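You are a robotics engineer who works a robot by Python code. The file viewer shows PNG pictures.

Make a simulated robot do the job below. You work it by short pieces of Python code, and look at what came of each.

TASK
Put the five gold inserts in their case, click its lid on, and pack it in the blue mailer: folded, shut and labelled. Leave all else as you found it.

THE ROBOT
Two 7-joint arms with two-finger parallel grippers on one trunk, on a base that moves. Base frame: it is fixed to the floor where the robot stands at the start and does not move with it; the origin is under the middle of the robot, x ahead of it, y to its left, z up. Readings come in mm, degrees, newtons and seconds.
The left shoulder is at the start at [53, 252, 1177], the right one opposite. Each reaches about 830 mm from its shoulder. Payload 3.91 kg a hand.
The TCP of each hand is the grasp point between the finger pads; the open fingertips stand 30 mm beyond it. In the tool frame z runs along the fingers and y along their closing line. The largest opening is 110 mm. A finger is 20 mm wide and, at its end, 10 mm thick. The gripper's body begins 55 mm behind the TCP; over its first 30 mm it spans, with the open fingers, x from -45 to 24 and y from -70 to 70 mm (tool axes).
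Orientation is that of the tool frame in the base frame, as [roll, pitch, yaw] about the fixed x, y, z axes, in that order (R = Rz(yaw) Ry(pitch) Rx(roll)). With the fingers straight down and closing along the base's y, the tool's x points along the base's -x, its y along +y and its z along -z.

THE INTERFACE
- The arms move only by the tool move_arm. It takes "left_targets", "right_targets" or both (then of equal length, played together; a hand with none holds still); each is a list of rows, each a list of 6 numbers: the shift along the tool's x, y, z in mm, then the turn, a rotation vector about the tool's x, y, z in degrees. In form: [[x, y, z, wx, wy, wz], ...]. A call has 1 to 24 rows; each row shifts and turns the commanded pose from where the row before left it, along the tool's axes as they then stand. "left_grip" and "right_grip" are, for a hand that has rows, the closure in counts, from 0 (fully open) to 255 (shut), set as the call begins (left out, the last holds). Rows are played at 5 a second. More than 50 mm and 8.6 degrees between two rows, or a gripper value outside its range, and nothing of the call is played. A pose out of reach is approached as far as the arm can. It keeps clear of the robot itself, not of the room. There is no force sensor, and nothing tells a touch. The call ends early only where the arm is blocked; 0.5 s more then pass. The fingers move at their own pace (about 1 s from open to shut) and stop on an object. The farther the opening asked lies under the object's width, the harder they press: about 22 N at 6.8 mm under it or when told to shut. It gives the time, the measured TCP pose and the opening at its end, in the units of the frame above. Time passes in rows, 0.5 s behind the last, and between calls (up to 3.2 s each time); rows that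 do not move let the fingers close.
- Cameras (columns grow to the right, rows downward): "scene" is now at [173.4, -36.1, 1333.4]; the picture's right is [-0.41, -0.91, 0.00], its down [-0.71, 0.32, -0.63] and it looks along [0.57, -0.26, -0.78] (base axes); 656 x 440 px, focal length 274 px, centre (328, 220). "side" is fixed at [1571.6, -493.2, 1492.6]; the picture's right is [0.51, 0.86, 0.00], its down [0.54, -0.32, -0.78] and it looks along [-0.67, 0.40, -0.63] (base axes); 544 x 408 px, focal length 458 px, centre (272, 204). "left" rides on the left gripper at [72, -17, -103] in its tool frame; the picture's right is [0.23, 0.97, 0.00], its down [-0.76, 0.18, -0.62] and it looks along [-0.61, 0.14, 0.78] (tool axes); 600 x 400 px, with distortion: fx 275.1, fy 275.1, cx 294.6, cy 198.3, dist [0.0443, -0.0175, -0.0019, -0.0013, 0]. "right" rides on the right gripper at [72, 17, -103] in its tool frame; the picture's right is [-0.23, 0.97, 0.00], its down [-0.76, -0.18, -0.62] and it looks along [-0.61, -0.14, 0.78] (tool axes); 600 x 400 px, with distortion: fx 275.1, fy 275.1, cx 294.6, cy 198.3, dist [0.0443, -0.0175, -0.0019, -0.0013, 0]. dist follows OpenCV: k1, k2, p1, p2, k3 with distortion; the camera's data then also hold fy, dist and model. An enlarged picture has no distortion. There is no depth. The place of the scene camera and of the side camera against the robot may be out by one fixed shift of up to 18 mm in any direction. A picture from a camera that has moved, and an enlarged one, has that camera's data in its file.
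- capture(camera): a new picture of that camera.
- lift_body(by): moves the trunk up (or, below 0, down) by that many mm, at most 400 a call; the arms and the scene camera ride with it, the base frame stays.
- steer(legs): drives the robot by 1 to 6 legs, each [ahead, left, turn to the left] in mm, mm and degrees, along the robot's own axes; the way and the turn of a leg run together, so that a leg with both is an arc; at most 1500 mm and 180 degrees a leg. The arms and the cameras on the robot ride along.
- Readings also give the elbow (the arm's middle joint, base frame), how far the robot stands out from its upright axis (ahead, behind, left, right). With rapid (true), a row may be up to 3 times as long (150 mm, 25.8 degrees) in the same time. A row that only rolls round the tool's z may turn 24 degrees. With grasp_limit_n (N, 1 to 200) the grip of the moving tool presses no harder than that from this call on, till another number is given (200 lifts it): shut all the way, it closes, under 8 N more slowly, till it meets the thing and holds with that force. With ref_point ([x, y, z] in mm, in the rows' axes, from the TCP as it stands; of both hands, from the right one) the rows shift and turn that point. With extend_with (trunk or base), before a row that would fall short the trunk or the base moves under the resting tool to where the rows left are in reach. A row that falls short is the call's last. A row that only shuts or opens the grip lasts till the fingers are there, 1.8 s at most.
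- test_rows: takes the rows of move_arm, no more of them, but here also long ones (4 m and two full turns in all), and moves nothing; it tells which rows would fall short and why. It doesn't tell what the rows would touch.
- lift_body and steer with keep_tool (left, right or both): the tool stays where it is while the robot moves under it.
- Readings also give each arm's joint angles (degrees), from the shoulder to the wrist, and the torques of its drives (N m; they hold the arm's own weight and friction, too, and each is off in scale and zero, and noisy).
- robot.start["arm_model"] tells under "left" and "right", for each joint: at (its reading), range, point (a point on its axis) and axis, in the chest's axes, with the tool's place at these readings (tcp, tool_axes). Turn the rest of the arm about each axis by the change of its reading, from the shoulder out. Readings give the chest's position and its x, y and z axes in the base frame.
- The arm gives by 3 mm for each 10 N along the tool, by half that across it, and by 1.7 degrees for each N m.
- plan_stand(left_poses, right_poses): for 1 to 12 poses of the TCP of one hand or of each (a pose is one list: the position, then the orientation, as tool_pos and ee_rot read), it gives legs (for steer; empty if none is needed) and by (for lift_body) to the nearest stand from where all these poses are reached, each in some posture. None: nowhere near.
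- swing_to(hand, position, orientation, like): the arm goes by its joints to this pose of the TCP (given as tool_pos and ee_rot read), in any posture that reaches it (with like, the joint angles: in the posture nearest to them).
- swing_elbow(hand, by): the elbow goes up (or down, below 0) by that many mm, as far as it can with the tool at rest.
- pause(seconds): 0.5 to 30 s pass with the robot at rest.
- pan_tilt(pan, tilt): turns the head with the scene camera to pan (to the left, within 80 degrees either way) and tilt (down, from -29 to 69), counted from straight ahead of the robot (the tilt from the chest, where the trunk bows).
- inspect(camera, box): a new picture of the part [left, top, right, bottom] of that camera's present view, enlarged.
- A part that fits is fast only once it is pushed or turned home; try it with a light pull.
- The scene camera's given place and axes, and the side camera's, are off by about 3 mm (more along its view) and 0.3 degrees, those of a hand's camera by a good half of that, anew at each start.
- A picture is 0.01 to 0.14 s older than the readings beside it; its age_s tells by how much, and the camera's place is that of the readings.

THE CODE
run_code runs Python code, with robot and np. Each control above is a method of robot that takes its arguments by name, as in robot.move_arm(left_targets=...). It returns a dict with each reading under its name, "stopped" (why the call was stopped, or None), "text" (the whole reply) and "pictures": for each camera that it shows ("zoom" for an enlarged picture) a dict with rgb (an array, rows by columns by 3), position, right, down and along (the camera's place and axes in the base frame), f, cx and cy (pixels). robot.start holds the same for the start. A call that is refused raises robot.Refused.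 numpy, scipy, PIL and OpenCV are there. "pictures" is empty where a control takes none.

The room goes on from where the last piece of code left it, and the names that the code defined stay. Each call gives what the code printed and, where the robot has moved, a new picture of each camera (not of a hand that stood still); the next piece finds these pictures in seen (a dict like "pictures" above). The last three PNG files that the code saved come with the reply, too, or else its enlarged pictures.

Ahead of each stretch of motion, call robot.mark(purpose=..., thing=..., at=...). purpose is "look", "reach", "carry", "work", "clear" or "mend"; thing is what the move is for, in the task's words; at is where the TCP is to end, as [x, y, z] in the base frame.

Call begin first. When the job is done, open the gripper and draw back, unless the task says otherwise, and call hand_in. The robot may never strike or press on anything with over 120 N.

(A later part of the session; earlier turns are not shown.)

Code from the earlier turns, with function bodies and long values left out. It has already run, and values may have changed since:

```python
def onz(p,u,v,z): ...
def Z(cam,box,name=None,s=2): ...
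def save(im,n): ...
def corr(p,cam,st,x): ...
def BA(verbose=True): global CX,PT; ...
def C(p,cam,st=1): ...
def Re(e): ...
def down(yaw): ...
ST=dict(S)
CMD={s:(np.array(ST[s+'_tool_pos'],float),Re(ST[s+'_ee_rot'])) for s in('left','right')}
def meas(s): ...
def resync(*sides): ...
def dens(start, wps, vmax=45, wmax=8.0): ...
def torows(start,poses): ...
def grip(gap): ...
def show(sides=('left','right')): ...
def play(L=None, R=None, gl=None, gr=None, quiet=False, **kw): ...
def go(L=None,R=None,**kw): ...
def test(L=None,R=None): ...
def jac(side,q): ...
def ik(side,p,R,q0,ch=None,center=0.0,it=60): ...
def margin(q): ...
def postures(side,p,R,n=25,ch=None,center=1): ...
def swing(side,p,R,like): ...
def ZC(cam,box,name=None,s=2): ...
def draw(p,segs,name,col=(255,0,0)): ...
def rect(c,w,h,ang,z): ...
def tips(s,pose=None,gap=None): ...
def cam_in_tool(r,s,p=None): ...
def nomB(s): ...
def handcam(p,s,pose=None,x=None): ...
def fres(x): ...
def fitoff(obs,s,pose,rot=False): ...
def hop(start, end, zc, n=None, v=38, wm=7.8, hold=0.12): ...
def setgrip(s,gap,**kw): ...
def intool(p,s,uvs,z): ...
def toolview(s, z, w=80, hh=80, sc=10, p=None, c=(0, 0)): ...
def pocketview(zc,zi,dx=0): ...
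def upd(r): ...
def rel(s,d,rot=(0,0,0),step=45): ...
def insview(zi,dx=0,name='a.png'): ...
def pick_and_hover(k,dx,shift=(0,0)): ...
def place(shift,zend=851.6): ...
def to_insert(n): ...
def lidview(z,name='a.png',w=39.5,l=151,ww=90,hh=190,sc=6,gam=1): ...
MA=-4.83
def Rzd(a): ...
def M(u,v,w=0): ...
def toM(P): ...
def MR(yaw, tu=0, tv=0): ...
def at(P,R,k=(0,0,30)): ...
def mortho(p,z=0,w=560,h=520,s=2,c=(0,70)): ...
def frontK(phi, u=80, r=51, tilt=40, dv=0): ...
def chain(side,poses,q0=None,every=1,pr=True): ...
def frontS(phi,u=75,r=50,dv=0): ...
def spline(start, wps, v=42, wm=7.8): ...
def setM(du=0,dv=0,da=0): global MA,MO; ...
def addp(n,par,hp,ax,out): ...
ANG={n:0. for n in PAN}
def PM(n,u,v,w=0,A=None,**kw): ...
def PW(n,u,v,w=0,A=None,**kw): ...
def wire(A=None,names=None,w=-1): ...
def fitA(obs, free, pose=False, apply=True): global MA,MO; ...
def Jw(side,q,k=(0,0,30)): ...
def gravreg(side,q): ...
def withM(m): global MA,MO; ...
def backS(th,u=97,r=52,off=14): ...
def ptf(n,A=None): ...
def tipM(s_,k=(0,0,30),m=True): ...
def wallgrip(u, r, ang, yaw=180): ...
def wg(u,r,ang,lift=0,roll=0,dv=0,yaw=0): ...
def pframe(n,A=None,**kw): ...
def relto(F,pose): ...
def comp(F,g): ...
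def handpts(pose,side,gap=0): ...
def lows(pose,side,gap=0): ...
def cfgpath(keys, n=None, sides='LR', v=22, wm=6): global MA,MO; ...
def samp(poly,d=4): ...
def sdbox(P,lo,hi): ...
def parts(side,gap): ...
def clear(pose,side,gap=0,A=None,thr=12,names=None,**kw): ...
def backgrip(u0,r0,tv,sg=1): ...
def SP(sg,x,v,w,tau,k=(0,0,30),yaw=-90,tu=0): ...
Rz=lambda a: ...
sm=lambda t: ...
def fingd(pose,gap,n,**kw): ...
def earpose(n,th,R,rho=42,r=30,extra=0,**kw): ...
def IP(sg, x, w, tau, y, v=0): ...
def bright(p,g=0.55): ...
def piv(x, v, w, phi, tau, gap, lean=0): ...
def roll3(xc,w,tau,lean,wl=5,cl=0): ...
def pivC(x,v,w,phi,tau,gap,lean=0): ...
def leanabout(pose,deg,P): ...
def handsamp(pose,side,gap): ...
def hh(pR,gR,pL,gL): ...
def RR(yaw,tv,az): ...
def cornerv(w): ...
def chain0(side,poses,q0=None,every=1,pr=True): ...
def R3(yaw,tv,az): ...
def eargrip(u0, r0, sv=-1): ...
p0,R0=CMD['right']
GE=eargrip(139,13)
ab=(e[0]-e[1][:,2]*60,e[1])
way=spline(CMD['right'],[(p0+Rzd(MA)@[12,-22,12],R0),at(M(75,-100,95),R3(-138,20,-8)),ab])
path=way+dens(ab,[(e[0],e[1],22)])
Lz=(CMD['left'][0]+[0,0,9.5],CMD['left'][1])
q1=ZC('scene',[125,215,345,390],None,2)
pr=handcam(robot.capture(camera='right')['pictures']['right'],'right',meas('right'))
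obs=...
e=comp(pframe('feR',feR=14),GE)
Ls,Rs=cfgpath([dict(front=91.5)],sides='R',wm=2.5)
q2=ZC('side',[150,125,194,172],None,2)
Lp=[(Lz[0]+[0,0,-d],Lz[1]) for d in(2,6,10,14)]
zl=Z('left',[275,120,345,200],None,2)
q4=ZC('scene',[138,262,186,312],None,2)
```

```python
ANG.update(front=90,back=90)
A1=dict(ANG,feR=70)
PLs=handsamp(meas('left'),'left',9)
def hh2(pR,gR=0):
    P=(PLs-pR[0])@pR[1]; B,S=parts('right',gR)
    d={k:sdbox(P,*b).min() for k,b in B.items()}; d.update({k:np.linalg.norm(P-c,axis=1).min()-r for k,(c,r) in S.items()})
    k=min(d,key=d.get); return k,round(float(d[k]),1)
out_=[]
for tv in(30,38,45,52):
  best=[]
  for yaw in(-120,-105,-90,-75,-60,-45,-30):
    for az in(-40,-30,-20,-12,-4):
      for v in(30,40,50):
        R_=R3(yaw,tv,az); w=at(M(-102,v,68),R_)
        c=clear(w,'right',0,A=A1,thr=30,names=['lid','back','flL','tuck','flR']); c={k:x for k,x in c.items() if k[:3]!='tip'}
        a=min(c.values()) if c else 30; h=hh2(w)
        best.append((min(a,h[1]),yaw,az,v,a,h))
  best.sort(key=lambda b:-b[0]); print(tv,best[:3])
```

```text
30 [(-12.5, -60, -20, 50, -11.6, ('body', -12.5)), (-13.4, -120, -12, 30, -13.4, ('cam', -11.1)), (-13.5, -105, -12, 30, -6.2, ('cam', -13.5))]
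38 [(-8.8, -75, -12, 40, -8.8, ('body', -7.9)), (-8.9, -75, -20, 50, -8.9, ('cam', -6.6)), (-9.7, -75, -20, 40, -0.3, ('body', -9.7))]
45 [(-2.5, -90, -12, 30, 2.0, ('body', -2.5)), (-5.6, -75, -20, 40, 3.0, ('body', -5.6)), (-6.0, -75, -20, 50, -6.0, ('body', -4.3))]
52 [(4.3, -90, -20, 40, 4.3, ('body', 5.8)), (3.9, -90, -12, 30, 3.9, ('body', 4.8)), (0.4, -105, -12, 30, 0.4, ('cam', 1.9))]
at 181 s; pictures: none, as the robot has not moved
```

```python
def earpose(n,th,R,rho=42,r=30,extra=0,**kw):
    sg=1 if n[-1]=='R' else -1; sv=-1 if n[0]=='f' else 1; kw=dict(kw,**{n:th})
    f=lambda off:at(PW(n,sg*(105.3+rho),sv*(66.5+r),-off,**kw),R)
    off=45
    while fingd(f(off),0,n,**kw)>0 and off>-5: off-=0.5
    return f(off+extra),kw
p,R=CMD['right']; upR=(p+[0,0,56],R)
arcF=[]
for th,yaw,tv,ex in[(0,-150,8,9),(18,-143,13,0),(38,-136,18,0),(58,-129,22,0),(78,-122,26,0),(98,-115,30,0),(116,-108,33,0),(132,-101,36,0),(144,-95,38,0),(153,-90,40,0),(163,-90,40,0),(172,-90,40,0)]:
    w,kw=earpose('feR',th,R3(yaw,tv,0),rho=41,r=32,extra=ex); arcF.append(w)
    print(th,toM(w[0]+w[1]@[0,0,30]),{k:x for k,x in clear(w,'right',0,thr=10,**kw).items()},hh2(w))
appF=spline(upR,[at(M(146,-98,72),R3(-157,4,0)),arcF[0]],v=25)
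print([clear(w,'right',0,thr=6,feR=0) for w in appF]); print(chain0('right',[upR]+appF+arcF,every=5))
```

```text
0 [146.3 -90.5  31.5] {'tip+:feR': 8.9, 'sh+:feR': 6.7} ('cam', 118.5)
18 [148.5 -66.7  31.5] {'tip+:feR': -0.4, 'tip-:feR': 9.0, 'sh+:feR': 4.2} ('cam', 132.6)
38 [145.  -50.7  31.5] {'tip+:feR': -0.1, 'tip-:feR': 9.4, 'sh+:feR': 6.3} ('body', 143.8)
58 [136.4 -37.6  31.5] {'tip+:feR': -0.3, 'tip-:feR': 8.8, 'sh+:feR': 8.0} ('body', 139.1)
78 [125.6 -28.9  31.5] {'tip+:feR': -0.2, 'tip-:feR': 7.8} ('body', 133.5)
98 [111.  -24.3  31.5] {'tip+:feR': -0.0, 'tip-:feR': 5.3} ('body', 125.3)
116 [ 98.6 -24.2  31.5] {'tip+:feR': -0.0, 'tip-:feR': 4.8} ('body', 118.5)
132 [ 87.2 -27.7  31.5] {'tip+:feR': -0.1, 'tip-:feR': 3.5} ('body', 113.7)
144 [ 79.5 -32.3  31.5] {'tip+:feR': -0.0, 'tip-:feR': 2.6, 'sh+:feR': 9.4} ('body', 111.1)
153 [ 74.2 -37.2  31.5] {'tip+:feR': -0.3, 'tip-:feR': 1.8, 'sh+:feR': 6.9} ('body', 110.8)
163 [ 69.7 -42.6  31.5] {'tip+:feR': -0.3, 'tip-:feR': 2.0, 'sh+:feR': 5.2, 'sh-:feR': 7.4} ('body', 106.3)
172 [ 66.3 -49.4  31.5] {'tip+:front': 6.1, 'tip-:front': 6.1, 'sh+:front': 6.1, 'sh-:front': 6.1, 'tip+:feR': -0.5, 'tip-:feR': 0.5, 'sh+:feR': 2.1, 'sh-:feR': 3.1} ('body', 102.9)
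[{}, {}, {}]
0 [  87.   24.  -76.  109.   70. -100.  158.] 0.0 elbow [1064. -380. 1047.] wrist [ 775. -282. 1091.]
5 [ 81.  34. -77. 115.  67. -83. 130.] 0.0 elbow [1118. -421. 1031.] wrist [ 834. -301. 1048.]
10 [ 78.  34. -74. 105.  75. -63.  82.] 0.0 elbow [1117. -428. 1018.] wrist [ 857. -261. 1018.]
15 [ 75.  34. -75. 108.  74. -55.  66.] 0.0 elbow [1114. -436. 1005.] wrist [ 845. -285. 1002.]
(array([ 74.7,  33.7, -75. , 108.4,  73.7, -55.2,  65.8]), 1005)
at 181 s; pictures: none, as the robot has not moved
```

```python
robot.mark(purpose='clear',thing='right front ear of the blue mailer',at=list(map(float,upR[0])))
play(L=[CMD['left']],gl=0,grasp_limit_n=200,quiet=True)
setgrip('right',16,quiet=True)
go(R=[(upR[0],upR[1],28)],quiet=True)
robot.mark(purpose='work',thing='right front ear of the blue mailer',at=list(map(float,arcF[-1][0])))
play(R=appF+dens(arcF[0],[(w[0],w[1],25,8.5) for w in arcF[1:10]]),gr=0)
ANG['feR']=153; show(['left'])
pr=handcam(robot.capture(camera='right')['pictures']['right'],'right',meas('right')); draw(bright(pr),wire(names=['front','feR','base']),'a2.png')
q1=ZC('scene',[125,215,345,390],None,2); draw(bright(q1,.6),wire(names=['base','outL','front','back','feR','outR','inR']),'a1.png')
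```

```text
right pos [ 733.3 -261.1  858.8] rot [140.2   0.2 -94.8] gap 0.1 | err [1.4 2.1 1.8] [ 0.2 -0.2  0. ] q [ 76.  34. -75. 107.  76. -55.  63.]
left pos [ 532.9 -249.6  836.5] rot [179.7  -0.5 -95.2] gap 8.8 | err [0.5 1.3 6.5] [-0.5 -0.4  0.3] q [ 101.   41. -103.  111.   75.  -75.   72.]
at 187 s; pictures: scene, right, side, a2.png, a1.png
```

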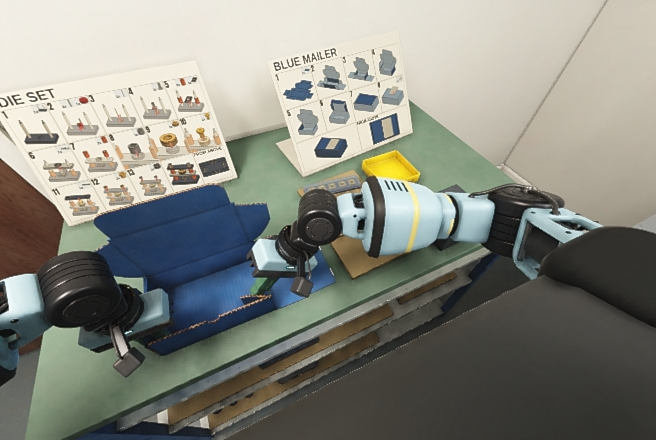

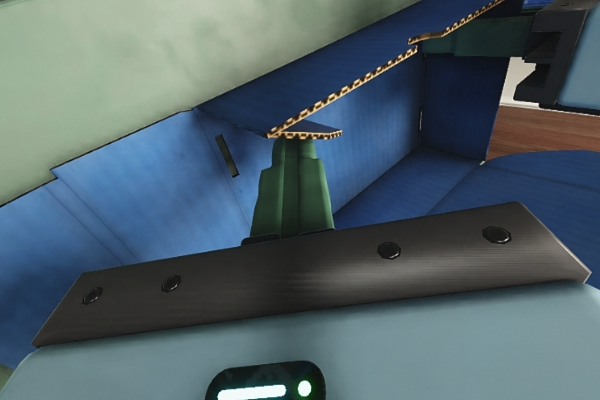

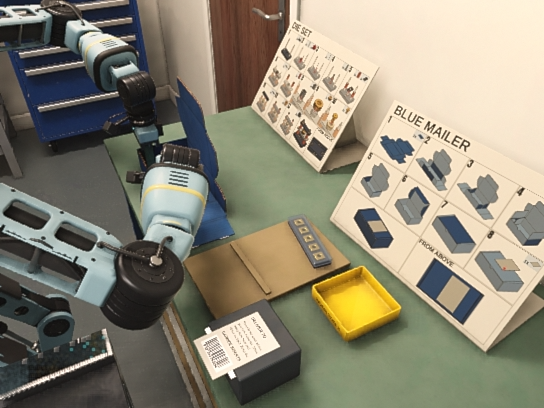

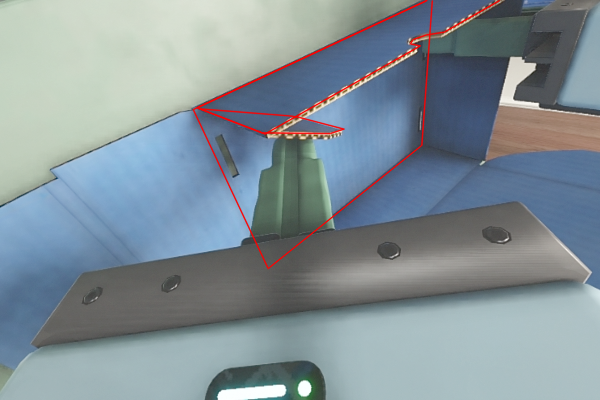

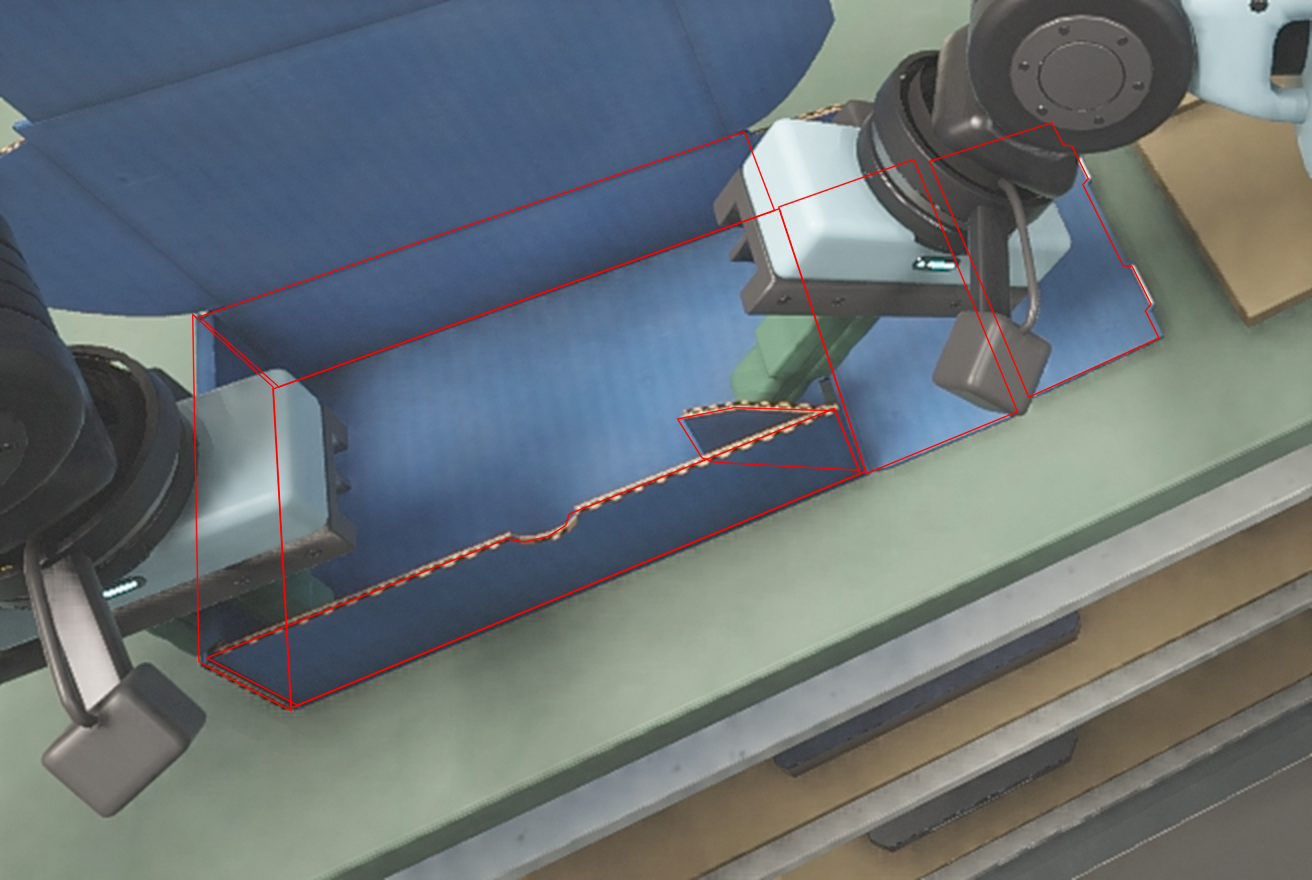

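```python
zr=Z('right',[385,90,460,150],None,2); save(bright(zr,0.4)['rgb'],'a1.png')
w,kw=earpose('feR',175,R3(-90,40,0),rho=41,r=32,extra=-0.7)
play(R=[arcF[10],arcF[11],w])
ANG['feR']=172; show(['left'])
pr=handcam(robot.capture(camera='right')['pictures']['right'],'right',meas('right')); draw(bright(pr),wire(names=['front','feR','base']),'a2.png')
q1=ZC('scene',[230,270,290,310],None,2); draw(bright(q1,.6),wire(names=['front','feR']),'a3.png')
```

```text
right pos [ 723.9 -276.6  859.2] rot [140.3   0.1 -94.9] gap 0.1 | err [2.1 0.7 2.2] [ 0.1 -0.3 -0.1] q [ 75.  34. -75. 109.  73. -55.  67.]
left pos [ 534.7 -251.   837.5] rot [179.6  -0.4 -95.5] gap 8.8 | err [ 2.3 -0.1  7.5] [-0.4 -0.3 -0. ] q [ 101.   41. -103.  111.   75.  -75.   71.]
at 188 s; pictures: scene, right, side, a1.png, a2.png, a3.png
```

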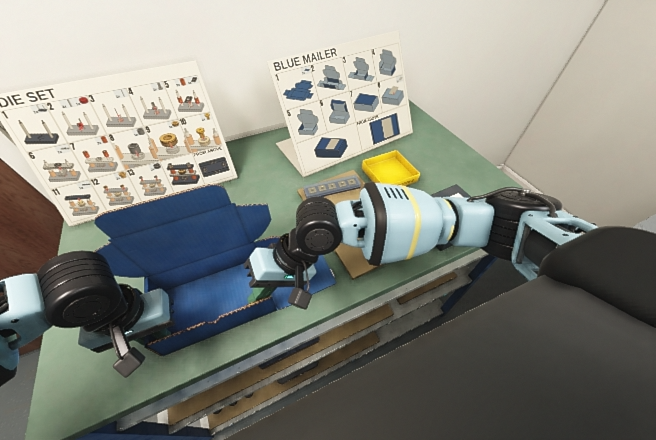

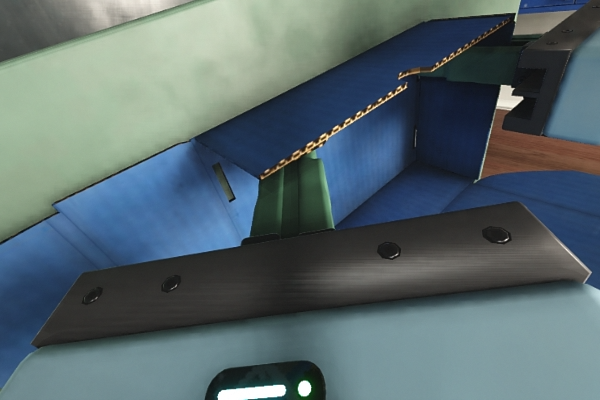

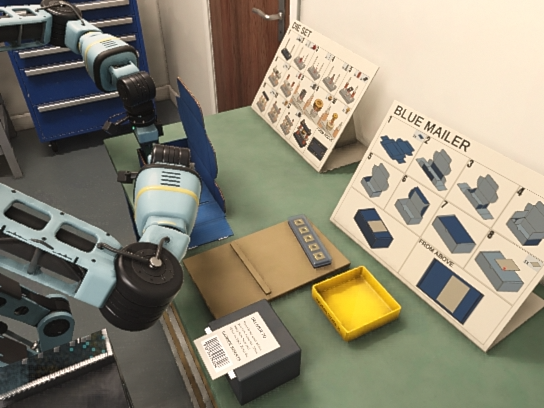

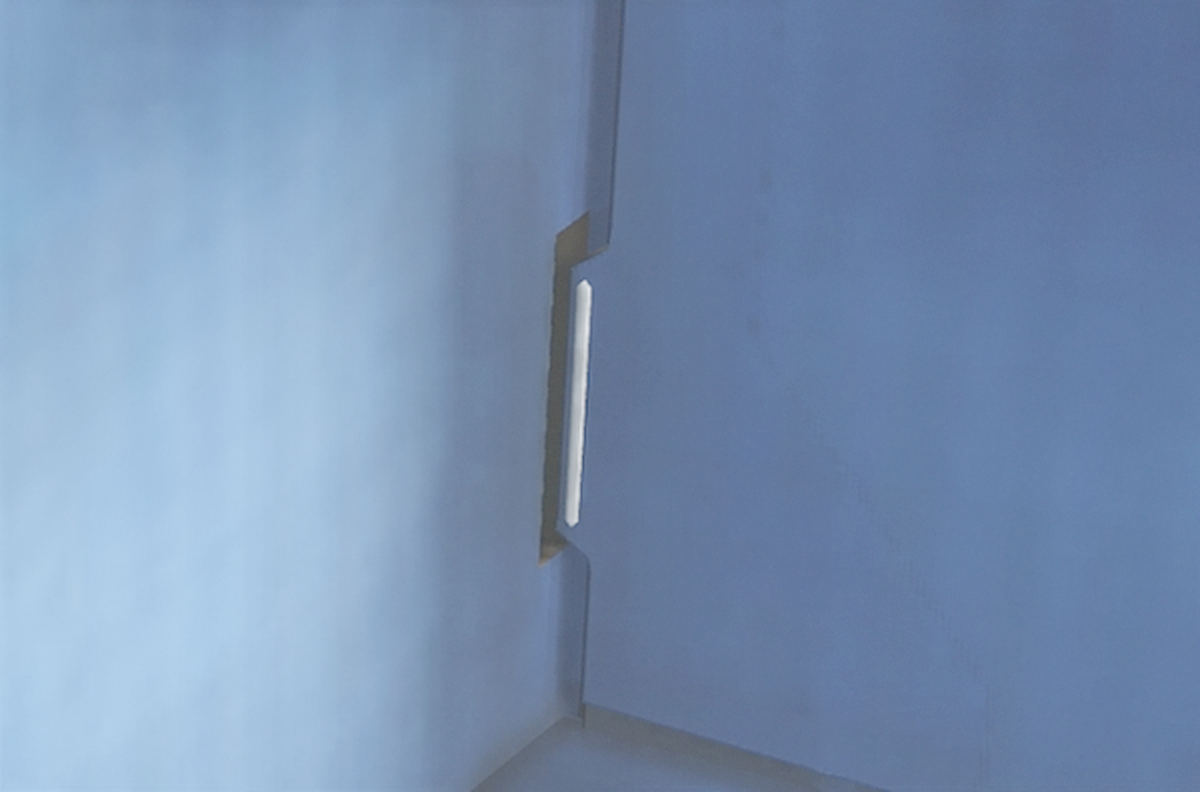

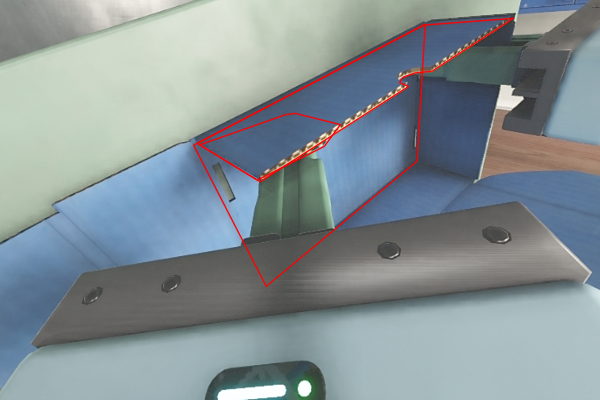

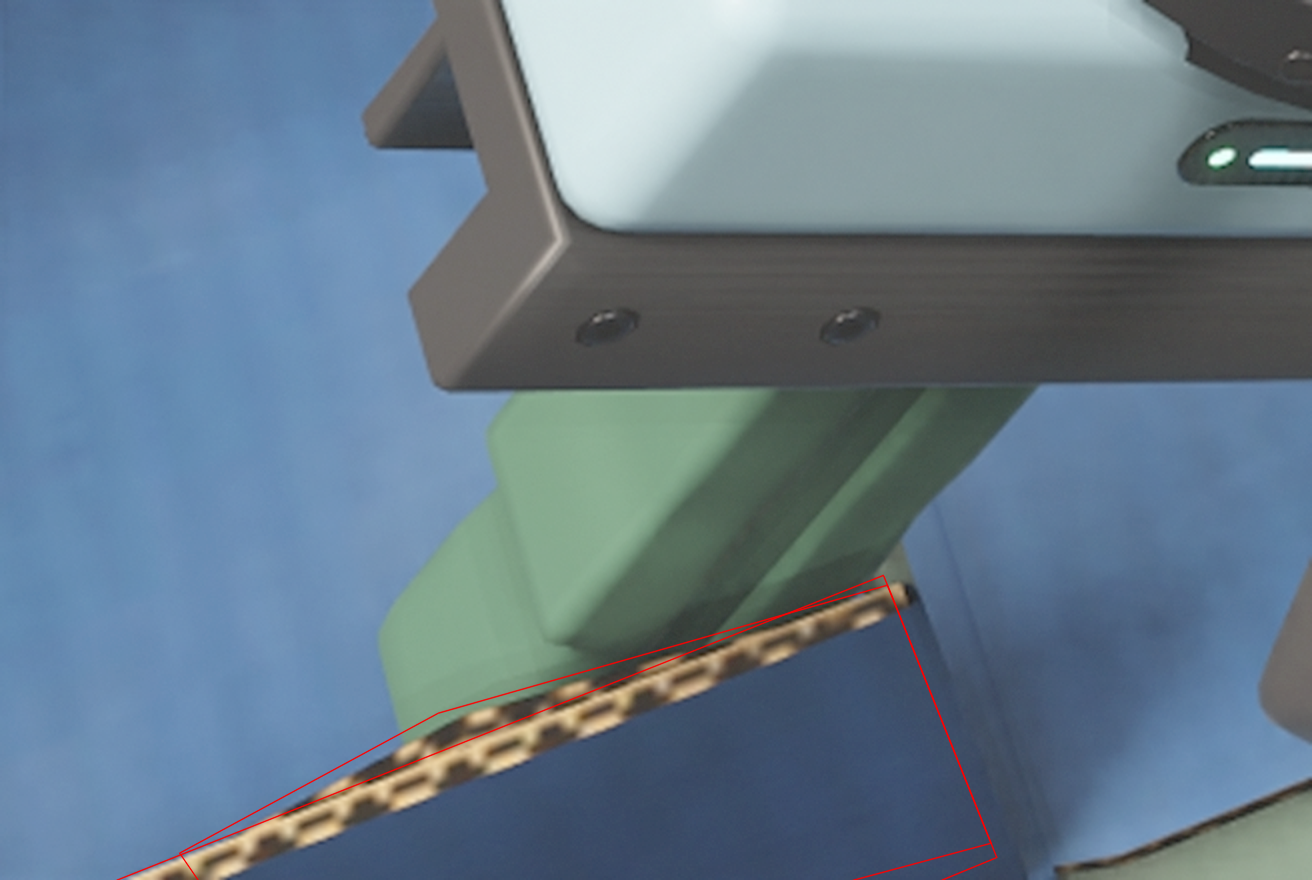

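```python
setM(1.0,-0.3,0); ANG['feR']=90
arcB=[]
for th,tv,az,ex,rho in[(0,50,0,8,48),(18,50,-1,0,46),(38,50,-3,0,44),(58,50,-6,0,42),(78,50,-9,0,41),(98,50,-12,0,41),(116,49,-15,0,41),(132,48,-18,0,41),(146,47,-21,0,41),(160,46,-24,0,41),(175,46,-26,-0.7,41)]:
    w,kw=earpose('beR',th,R3(-90,tv,az),rho=rho,r=32,extra=ex); arcB.append(w)
    print(th,toM(w[0]+w[1]@[0,0,30]),{k:x for k,x in clear(w,'right',0,thr=12,**kw).items()})
trB=spline(CMD['right'],[at(M(85,-22,32),R3(-90,42,0)),at(M(130,-18,34),R3(-90,45,0)),at(M(195,20,36),R3(-90,48,0)),at(M(198,92,34),R3(-90,50,0)),arcB[0]],v=30)
for w in trB: print(toM(w[0]+w[1]@[0,0,30]),clear(w,'right',0,thr=10))
print(chain0('right',trB+arcB,every=5))
```

```text
0 [153.3  85.5  31.5] {'tip+:beR': 7.5, 'tip-:beR': 7.5}
18 [152.9  64.2  31.5] {'tip+:beR': -0.1, 'tip-:beR': 1.7}
38 [148.   49.7  31.5] {'tip+:beR': -0.2, 'tip-:beR': 3.7}
58 [136.9  36.7  31.5] {'tip+:beR': -0.4, 'tip-:beR': 3.8, 'body:flR': 10.2}
78 [124.6  28.7  31.5] {'tip+:beR': -0.0, 'tip-:beR': 6.2}
98 [107.5  24.8  31.5] {'tip+:beR': -0.4, 'tip-:beR': 5.9}
116 [95.9 25.5 31.5] {'tip+:beR': -0.2, 'tip-:beR': 6.2}
132 [86.  28.7 31.5] {'tip+:beR': -0.1, 'tip-:beR': 5.5}
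146 [78.3 33.2 31.5] {'tip+:beR': -0.0, 'tip-:beR': 5.4, 'bump:flR': 11.1}
160 [71.  40.7 31.5] {'body:lid': 7.2, 'tip+:beR': -0.3, 'tip-:beR': 4.2, 'body:flR': 8.4, 'bump:flR': 6.1}
175 [65.5 51.2 31.5] {'tip+:back': 2.6, 'tip-:back': 5.4, 'sh+:back': 10.1, 'tip+:lid': 11.9, 'sh+:lid': 10.1, 'body:lid': -1.4, 'tip+:beR': -0.8, 'tip-:beR': 1.8, 'sh+:beR': 8.4, 'body:flR': 1.9, 'bump:flR': -1.1}
[ 82.2 -31.5  32. ] {'tip+:feR': 2.2, 'tip-:feR': -3.4, 'sh+:feR': -1.7, 'sh-:feR': -2.8}
[106.2 -20.1  32.9] {'tip+:feR': -5.6, 'tip-:feR': -0.5}
[132.3 -13.8  34. ] {}
[156.7  -2.3  34.8] {}
[178.8  13.5  35.4] {}
[193.   36.5  35.4] {}
[196.2  63.6  34.8] {}
[180.5  84.3  33.2] {'tip+:beR': 8.8}
[153.3  85.5  31.5] {'tip+:beR': 7.5, 'tip-:beR': 7.5}
0 [ 75.  36. -74. 106.  79. -54.  59.] 0.0 elbow [1124. -441. 1010.] wrist [ 868. -269.  999.]
5 [ 72.  44. -65.  91. 104. -57.  27.] 0.0 elbow [1165. -472. 1022.] wrist [1002. -212.  984.]
10 [ 74.  37. -66.  84. 104. -55.  27.] 0.0 elbow [1131. -444. 1013.] wrist [ 968. -185.  975.]
15 [ 73.  38. -73. 102.  76. -41.  67.] 0.0 elbow [1135. -452. 1008.] wrist [ 897. -258.  978.]
19 [ 74.  31. -73. 100.  57. -45.  91.] 0.0 elbow [1101. -432.  997.] wrist [ 848. -254.  987.]
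(array([ 73.6,  31. , -72.8, 100.3,  56.7, -45.1,  90.6]), 997)
at 188 s; pictures: none, as the robot has not moved
```

```python
def R4(yaw,tu,tv,az): return Rzd(MA)@Rzd(az)@Rzd(-MA)@MR(yaw,tu,tv)
arcB=[]
for th,tv,az,tu,ex,rho in[(0,50,0,0,8,48),(18,50,-1,0,0,46),(38,51,-3,1,0,44),(58,51,-6,2,0,42),(78,50,-9,3,0,41),(98,49,-12,4,0,41),(116,48,-15,6,0,41),(132,47,-17,8,0,41),(146,46,-19,10,0,41),(160,45,-21,12,0,41),(175,44,-22,14,-0.7,41)]:
    w,kw=earpose('beR',th,R4(-90,tu,tv,az),rho=rho,r=32,extra=ex); arcB.append(w)
    if th>140 or th==58: print(th,toM(w[0]+w[1]@[0,0,30]),{k:x for k,x in clear(w,'right',0,thr=12,**kw).items()})
q,z=chain0('right',trB+arcB,every=30); print(z); assert z>965
robot.mark(purpose='work',thing='right back ear of the blue mailer',at=list(map(float,arcB[-1][0])))
play(R=trB+dens(arcB[0],[(w[0],w[1],25,8.5) for w in arcB[1:]]))
ANG['beR']=173; show(['left']); print(ST['right_elbow'])
pr=handcam(robot.capture(camera='right')['pictures']['right'],'right',meas('right')); draw(bright(pr),wire(names=['front','feR','base','beR']),'a2.png')
q1=ZC('scene',[125,215,345,390],None,2); draw(bright(q1,.6),wire(names=['base','outL','front','back','feR','beR','outR','inR']),'a1.png')
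```

```text
58 [137.3  37.   31.5] {'tip+:beR': -0.1, 'tip-:beR': 4.0}
146 [77.5 34.5 31.5] {'sh-:feR': 9.5, 'tip+:beR': -0.4, 'tip-:beR': 4.9}
160 [70.5 42.1 31.5] {'tip+:beR': -0.2, 'tip-:beR': 3.8}
175 [65.4 52.2 31.5] {'tip+:back': 2.6, 'tip-:back': 5.3, 'tip+:beR': -1.0, 'tip-:beR': 2.1}
0 [ 75.  36. -74. 106.  79. -54.  59.] 0.0 elbow [1124. -441. 1010.] wrist [ 868. -269.  999.]
19 [ 69.  29. -71. 106.  34. -53. 103.] 0.0 elbow [1088. -440.  977.] wrist [ 821. -287.  987.]
977
right pos [ 729.6 -186.8  856.1] rot [ 135.     9.8 -126.7] gap 0.1 | err [2.4 0.9 1.2] [-0.1  0.2 -0. ] q [ 68.  29. -70. 106.  34. -54. 102.]
left pos [ 534.3 -251.1  837.5] rot [179.6  -0.4 -94.8] gap 8.8 | err [ 1.9 -0.2  7.5] [-0.4 -0.3  0.7] q [ 102.   41. -104.  111.   75.  -74.   72.]
[1087.8, -442.7, 974.5]
at 192 s; pictures: scene, right, side, a2.png, a1.png
```

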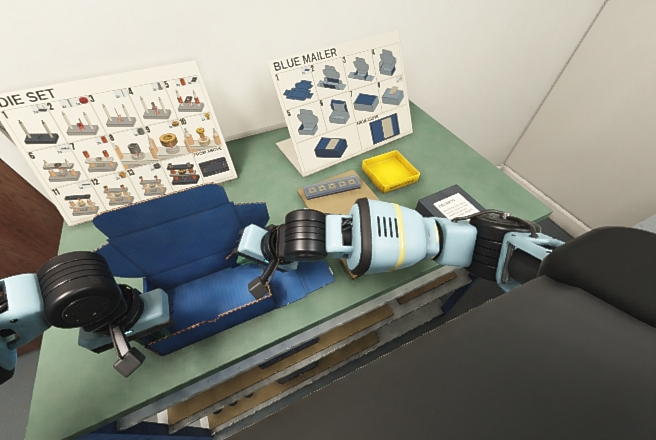

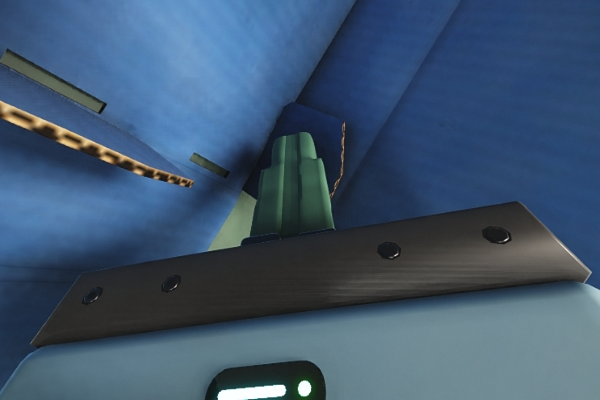

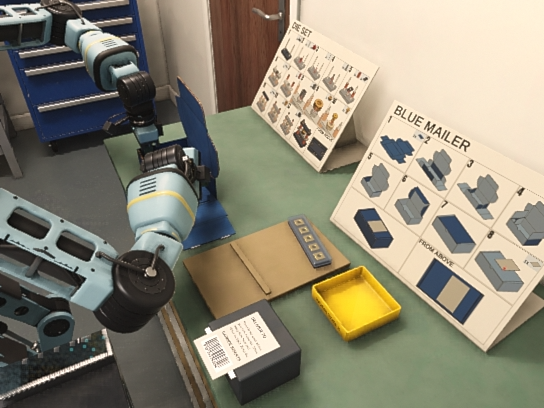

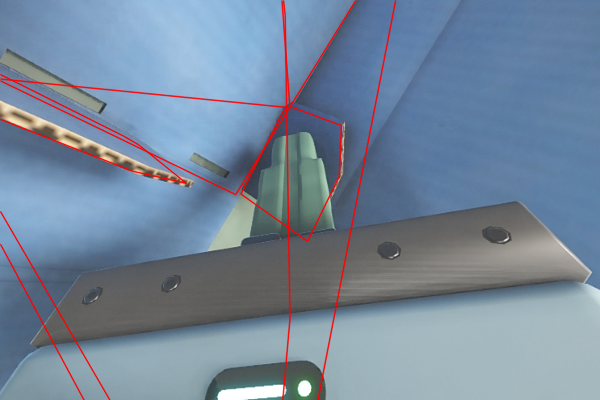

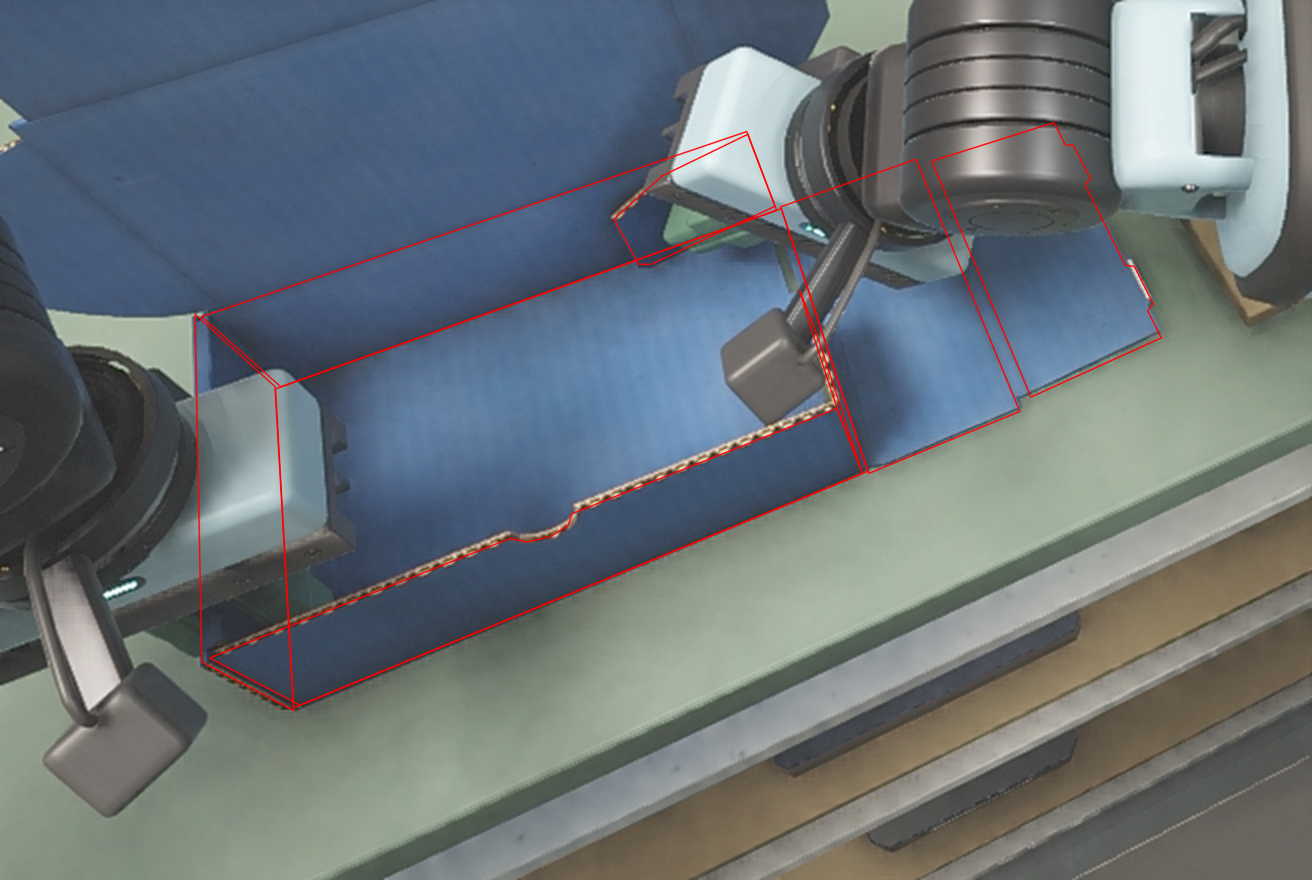

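```python
ANG.update(beR=90,feR=90)
print('board corner',toM(onz(q1,1253,322,811.5)),toM(onz(q1,1185,222,811.5)))
PL='base'; pm,Rm=meas('left'); L0=(np.array([CMD['left'][0][0]+1,CMD['left'][0][1],pm[2]-0.5]),CMD['left'][1]); GL=relto(pframe('base'),L0)
def RS(x,w,v,tau,tu,y,sg=1): return at(M(sg*x,v,w),MR(-90,tu,sg*tau),(10,sg*y,30))
T52R=MR(-90,0,52)
Rp=spline(CMD['right'],[at(M(88,22,34),R4(-90,8,46,-15)),at(M(140,18,42),R4(-90,3,50,-6)),at(M(225,8,62),T52R),at(M(272,0,56),T52R),at(M(264,0,29),T52R)],v=32)
A0=dict(ANG); Ls,_=cfgpath([dict(lift=24,roll=-11)],sides='L',wm=3)
n0=len(Rp)-3; Lp=[CMD['left']]*(n0-1)+[L0]+Ls; Rp2=Rp+[Rp[-1]]*(len(Lp)-len(Rp))
for i,w in enumerate(Rp2):
    f=max(0,(i+1-n0))/len(Ls); print(i,toM(w[0]+w[1]@[0,0,30]),clear(w,'right',0,thr=14,lift=24*f,roll=-11*f))
q,z=chain0('right',Rp2,every=4); print(z); print(chain0('left',Lp,every=20))
PA=[SP(1,x,0,w,52) for x,w in[(244,29),(224,31),(214,45),(203,57),(189,67)]]
PB=[RS(x,w,v,t,tu,29) for x,w,t,tu,v in[(170,86,52,2,-9),(156,90,52,4,-7),(142,94,51,6,-5),(128,96,51,8,-3),(114,97,50,11,0),(103,96,50,14,3),(94,95,50,17,6)]]
KR=[RS(x,w,v,t,tu,-19) for x,w,t,tu,v in[(119,56,48,20,14),(113,56,43,23,17),(111,55,37,26,19),(110.5,54,30,29,21),(110.3,51,23,32,23),(110.3,47,16,34,25),(110.3,42,10,36,26),(110.3,35,5,38,27),(110.3,28,1,39,27.5),(110.3,22,-2,40,27.5)]]
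for w in PB[-2:]+KR: print(toM(w[0]+w[1]@[10,19,30]),toM(w[0]+w[1]@[10,-19,30]),toM(w[0]+w[1]@[24,0,-55]),clear(w,'right',38,thr=14,lift=0,roll=0,names=['front','back','lid','flR','base']))
print(chain0('right',PA+PB+KR,q0=q,every=4))
```

```text
board corner [275.2 -74.8   9. ] [269.8 -19.3   9. ]
0 [79.4 36.4 33.1] {'sh-:feR': 12.8, 'tip+:beR': 2.6, 'tip-:beR': -1.9, 'sh+:beR': -0.2, 'sh-:beR': -7.3}
1 [97.2 24.4 35.5] {'tip+:feR': 12.8, 'tip-:feR': 12.3, 'tip+:beR': -6.2, 'tip-:beR': -5.6, 'sh+:beR': 9.1, 'sh-:beR': 10.6}
2 [121.3  19.5  39.1] {'tip+:beR': 5.8, 'tip-:beR': 12.3}
3 [148.6  16.8  44.4] {}
4 [176.1  13.8  50.5] {}
5 [203.8  10.4  56.4] {}
6 [232.    6.6  59.6] {}
7 [259.5   2.   55.2] {}
8 [264.  -0.  29.] {}
9 [264.  -0.  29.] {}
0 [ 70.  33. -71. 107.  45. -48.  93.] 0.0 elbow [1112. -449.  987.] wrist [ 851. -286.  988.]
4 [ 74.  49. -72. 102. 102. -45.  36.] 0.0 elbow [1184. -484. 1039.] wrist [ 987. -251.  992.]
8 [ 68.  57. -67.  95. 117. -54.  13.] 0.0 elbow [1211. -524. 1044.] wrist [1079. -256.  967.]
9 [ 68.  57. -67.  95. 117. -54.  13.] 0.0 elbow [1211. -524. 1044.] wrist [1079. -256.  967.]
987
0 [ 102.   41. -105.  110.   74.  -73.   72.] 0.0 elbow [ 258. -343. 1120.] wrist [ 535. -251. 1020.]
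9 [ 100.   48. -102.  112.   78.  -65.   65.] 0.0 elbow [ 225. -366. 1119.] wrist [ 495. -248. 1027.]
(array([  99.9,   47.8, -101.8,  112.1,   78.2,  -64.6,   64.8]), 1119)
[109.4   3.   88.3] [133.9   3.   59.2] [182.2 -31.1 124.6] {}
[100.4   6.   87.3] [124.9   6.   58.2] [171.8 -32.2 122.4] {}
[93.6 14.  84.2] [119.  14.  56.] [162.1 -28.2 120.4] {}
[85.2 17.  81.9] [113.  17.  56.] [148.7 -29.1 122.2] {}
[80.7 19.  77.9] [111.  19.  55.] [138.1 -30.8 122.5] {}
[77.6 21.  73. ] [110.5  21.   54. ] [127.8 -32.5 122. ] {}
[75.3 23.  65.8] [110.3  23.   51. ] [118.1 -33.9 117.9] {}
[73.8 25.  57.5] [110.3  25.   47. ] [109.3 -34.1 112.5] {}
[72.9 26.  48.6] [110.3  26.   42. ] [102.1 -35.3 104.9] {}
[72.4 27.  38.3] [110.3  27.   35. ] [ 96.5 -36.4  94.8] {}
[72.3 27.5 28.7] [110.3  27.5  28. ] [ 92.3 -36.9  85.6] {}
[72.3 27.5 20.7] [110.3  27.5  22. ] [ 89.4 -37.9  77.4] {}
0 [ 69.  55. -68.  96. 115. -52.  16.] 0.0 elbow [1205. -516. 1040.] wrist [1059. -254.  967.]
4 [ 75.  51. -70. 102. 109. -50.  30.] 0.0 elbow [1192. -490. 1046.] wrist [1004. -249. 1005.]
8 [ 77.  49. -74. 108.  92. -40.  48.] 0.0 elbow [1183. -476. 1047.] wrist [ 956. -269. 1014.]
12 [ 77.  43. -76. 113.  58. -38.  78.] 0.0 elbow [1159. -459. 1032.] wrist [ 900. -292. 1013.]
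16 [ 81.  30. -81. 115.  32. -71.  93.] 0.0 elbow [1097. -409. 1026.] wrist [ 803. -318. 1038.]
20 [ 85.  18. -91. 108.  23. -89.  92.] 0.0 elbow [1032. -377. 1027.] wrist [ 728. -329. 1008.]
21 [ 85.  16. -93. 106.  22. -91.  92.] 0.0 elbow [1023. -375. 1026.] wrist [ 719. -332.  999.]
(array([ 85. ,  16.4, -92.8, 106.3,  21.8, -90.7,  91.6]), 1025)
at 192 s; pictures: none, as the robot has not moved
```

```python
robot.mark(purpose='reach',thing='right side wall of the blue mailer',at=list(map(float,Rp2[-1][0])))
play(L=Lp,R=Rp2)
pr=handcam(robot.capture(camera='right')['pictures']['right'],'right',meas('right')); draw(bright(pr),wire(names=['outR','inR','feR','base','beR']),'a2.png')
q1=ZC('scene',[125,195,365,390],None,2); draw(bright(q1,.6),wire(names=['base','outL','front','back','feR','beR','outR','inR']),'a1.png')
```

```text
left pos [ 529.6 -248.9  839.2] rot [-170.4   -0.4  -95.3] gap 8.7 | err [ 0.9  1.6 -0.4] [-0.5  0.7  0.2] q [ 100.   47. -101.  112.   78.  -66.   65.]
right pos [ 931.3 -240.9  852.1] rot [127.9   0.1 -95.2] gap 0.1 | err [1.9 2.  2.1] [ 0.1  0.1 -0.4] q [ 66.  56. -63.  95. 116. -55.  14.]
at 194 s; pictures: scene, right, left, side, a2.png, a1.png
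```

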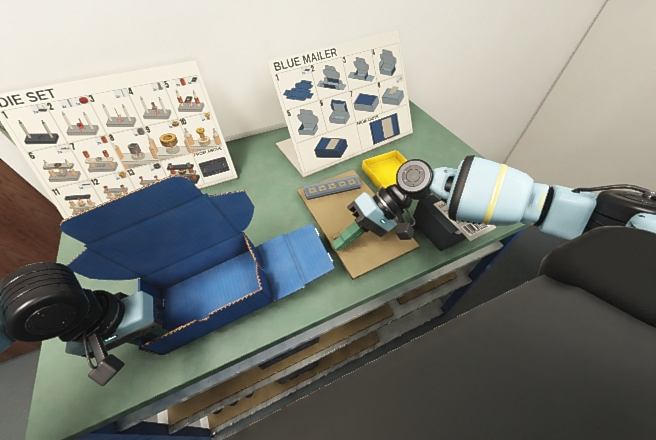

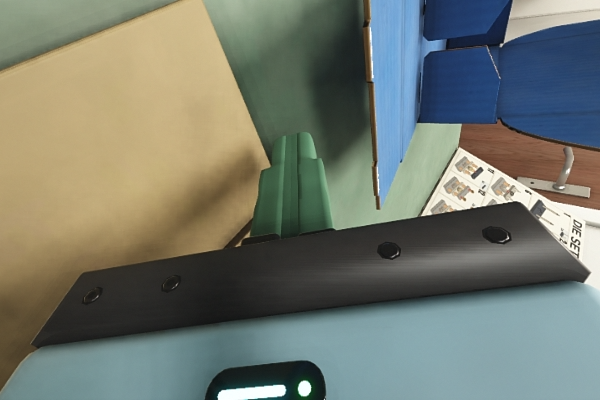

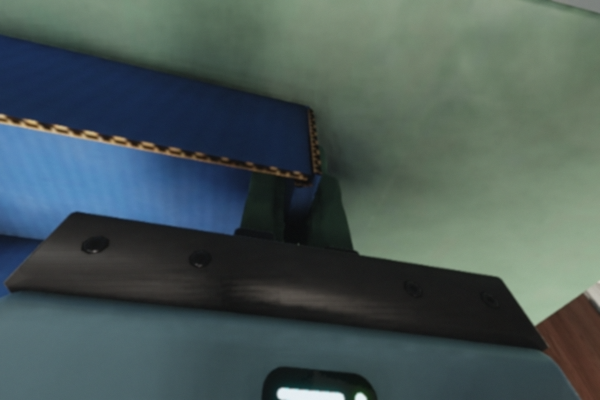

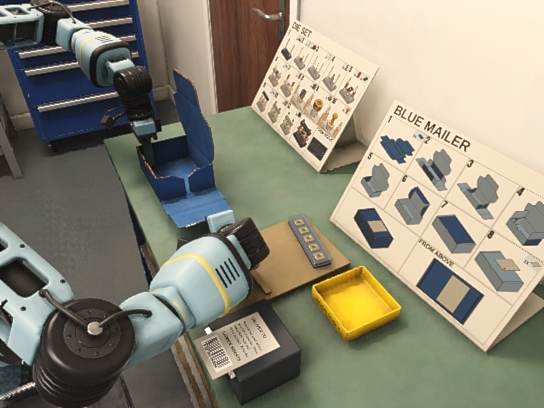

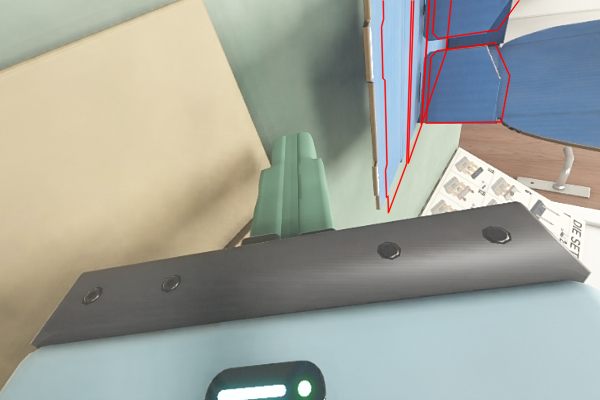

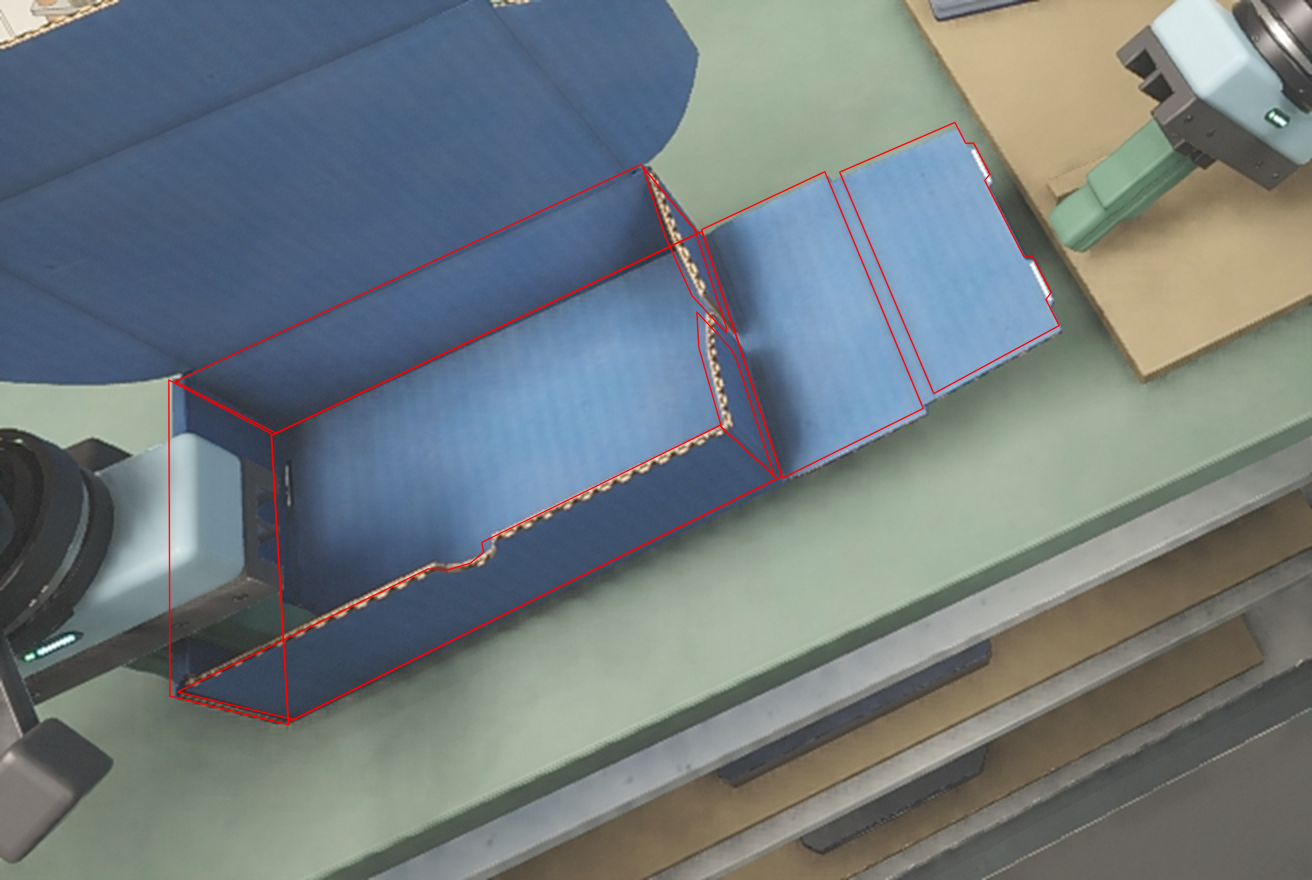

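```python
Ls,_=cfgpath([dict(lift=0,roll=0)],sides='L',wm=3.7); Ls[-1]=(Ls[-1][0]+[0,0,-2.5],Ls[-1][1])
LA=[CMD['left']]*2+Ls; print(len(LA),len(PA))
robot.mark(purpose='work',thing='right side wall of the blue mailer',at=list(map(float,KR[-1][0])))
play(L=LA,R=PA,quiet=True)
play(R=dens(CMD['right'],[(w[0],w[1],25,8.5) for w in PB+KR[:5]]),gr=38)
ANG.update(outR=89,strR=45,inR=45); show(['left'])
pr=handcam(robot.capture(camera='right')['pictures']['right'],'right',meas('right')); draw(bright(pr),wire(names=['outR','inR','front']),'a2.png')
q1=ZC('scene',[125,195,365,390],None,2); draw(bright(q1,.6),wire(names=['base','outL','front','back','outR','inR']),'a1.png')
```

```text
5 5
right pos [ 749.7 -210.9  891.2] rot [ 153.    29.  -108.8] gap 38.1 | err [1.1 1.  2. ] [-0.1  0.4 -0. ] q [ 79.  30. -78. 116.  32. -72.  92.]
left pos [ 533.4 -250.7  836.6] rot [179.5  -0.4 -94.6] gap 8.9 | err [-0.   0.2  2.6] [-0.4 -0.2  0.9] q [ 101.   41. -103.  111.   75.  -74.   72.]
at 199 s; pictures: scene, right, left, side, a2.png, a1.png
```

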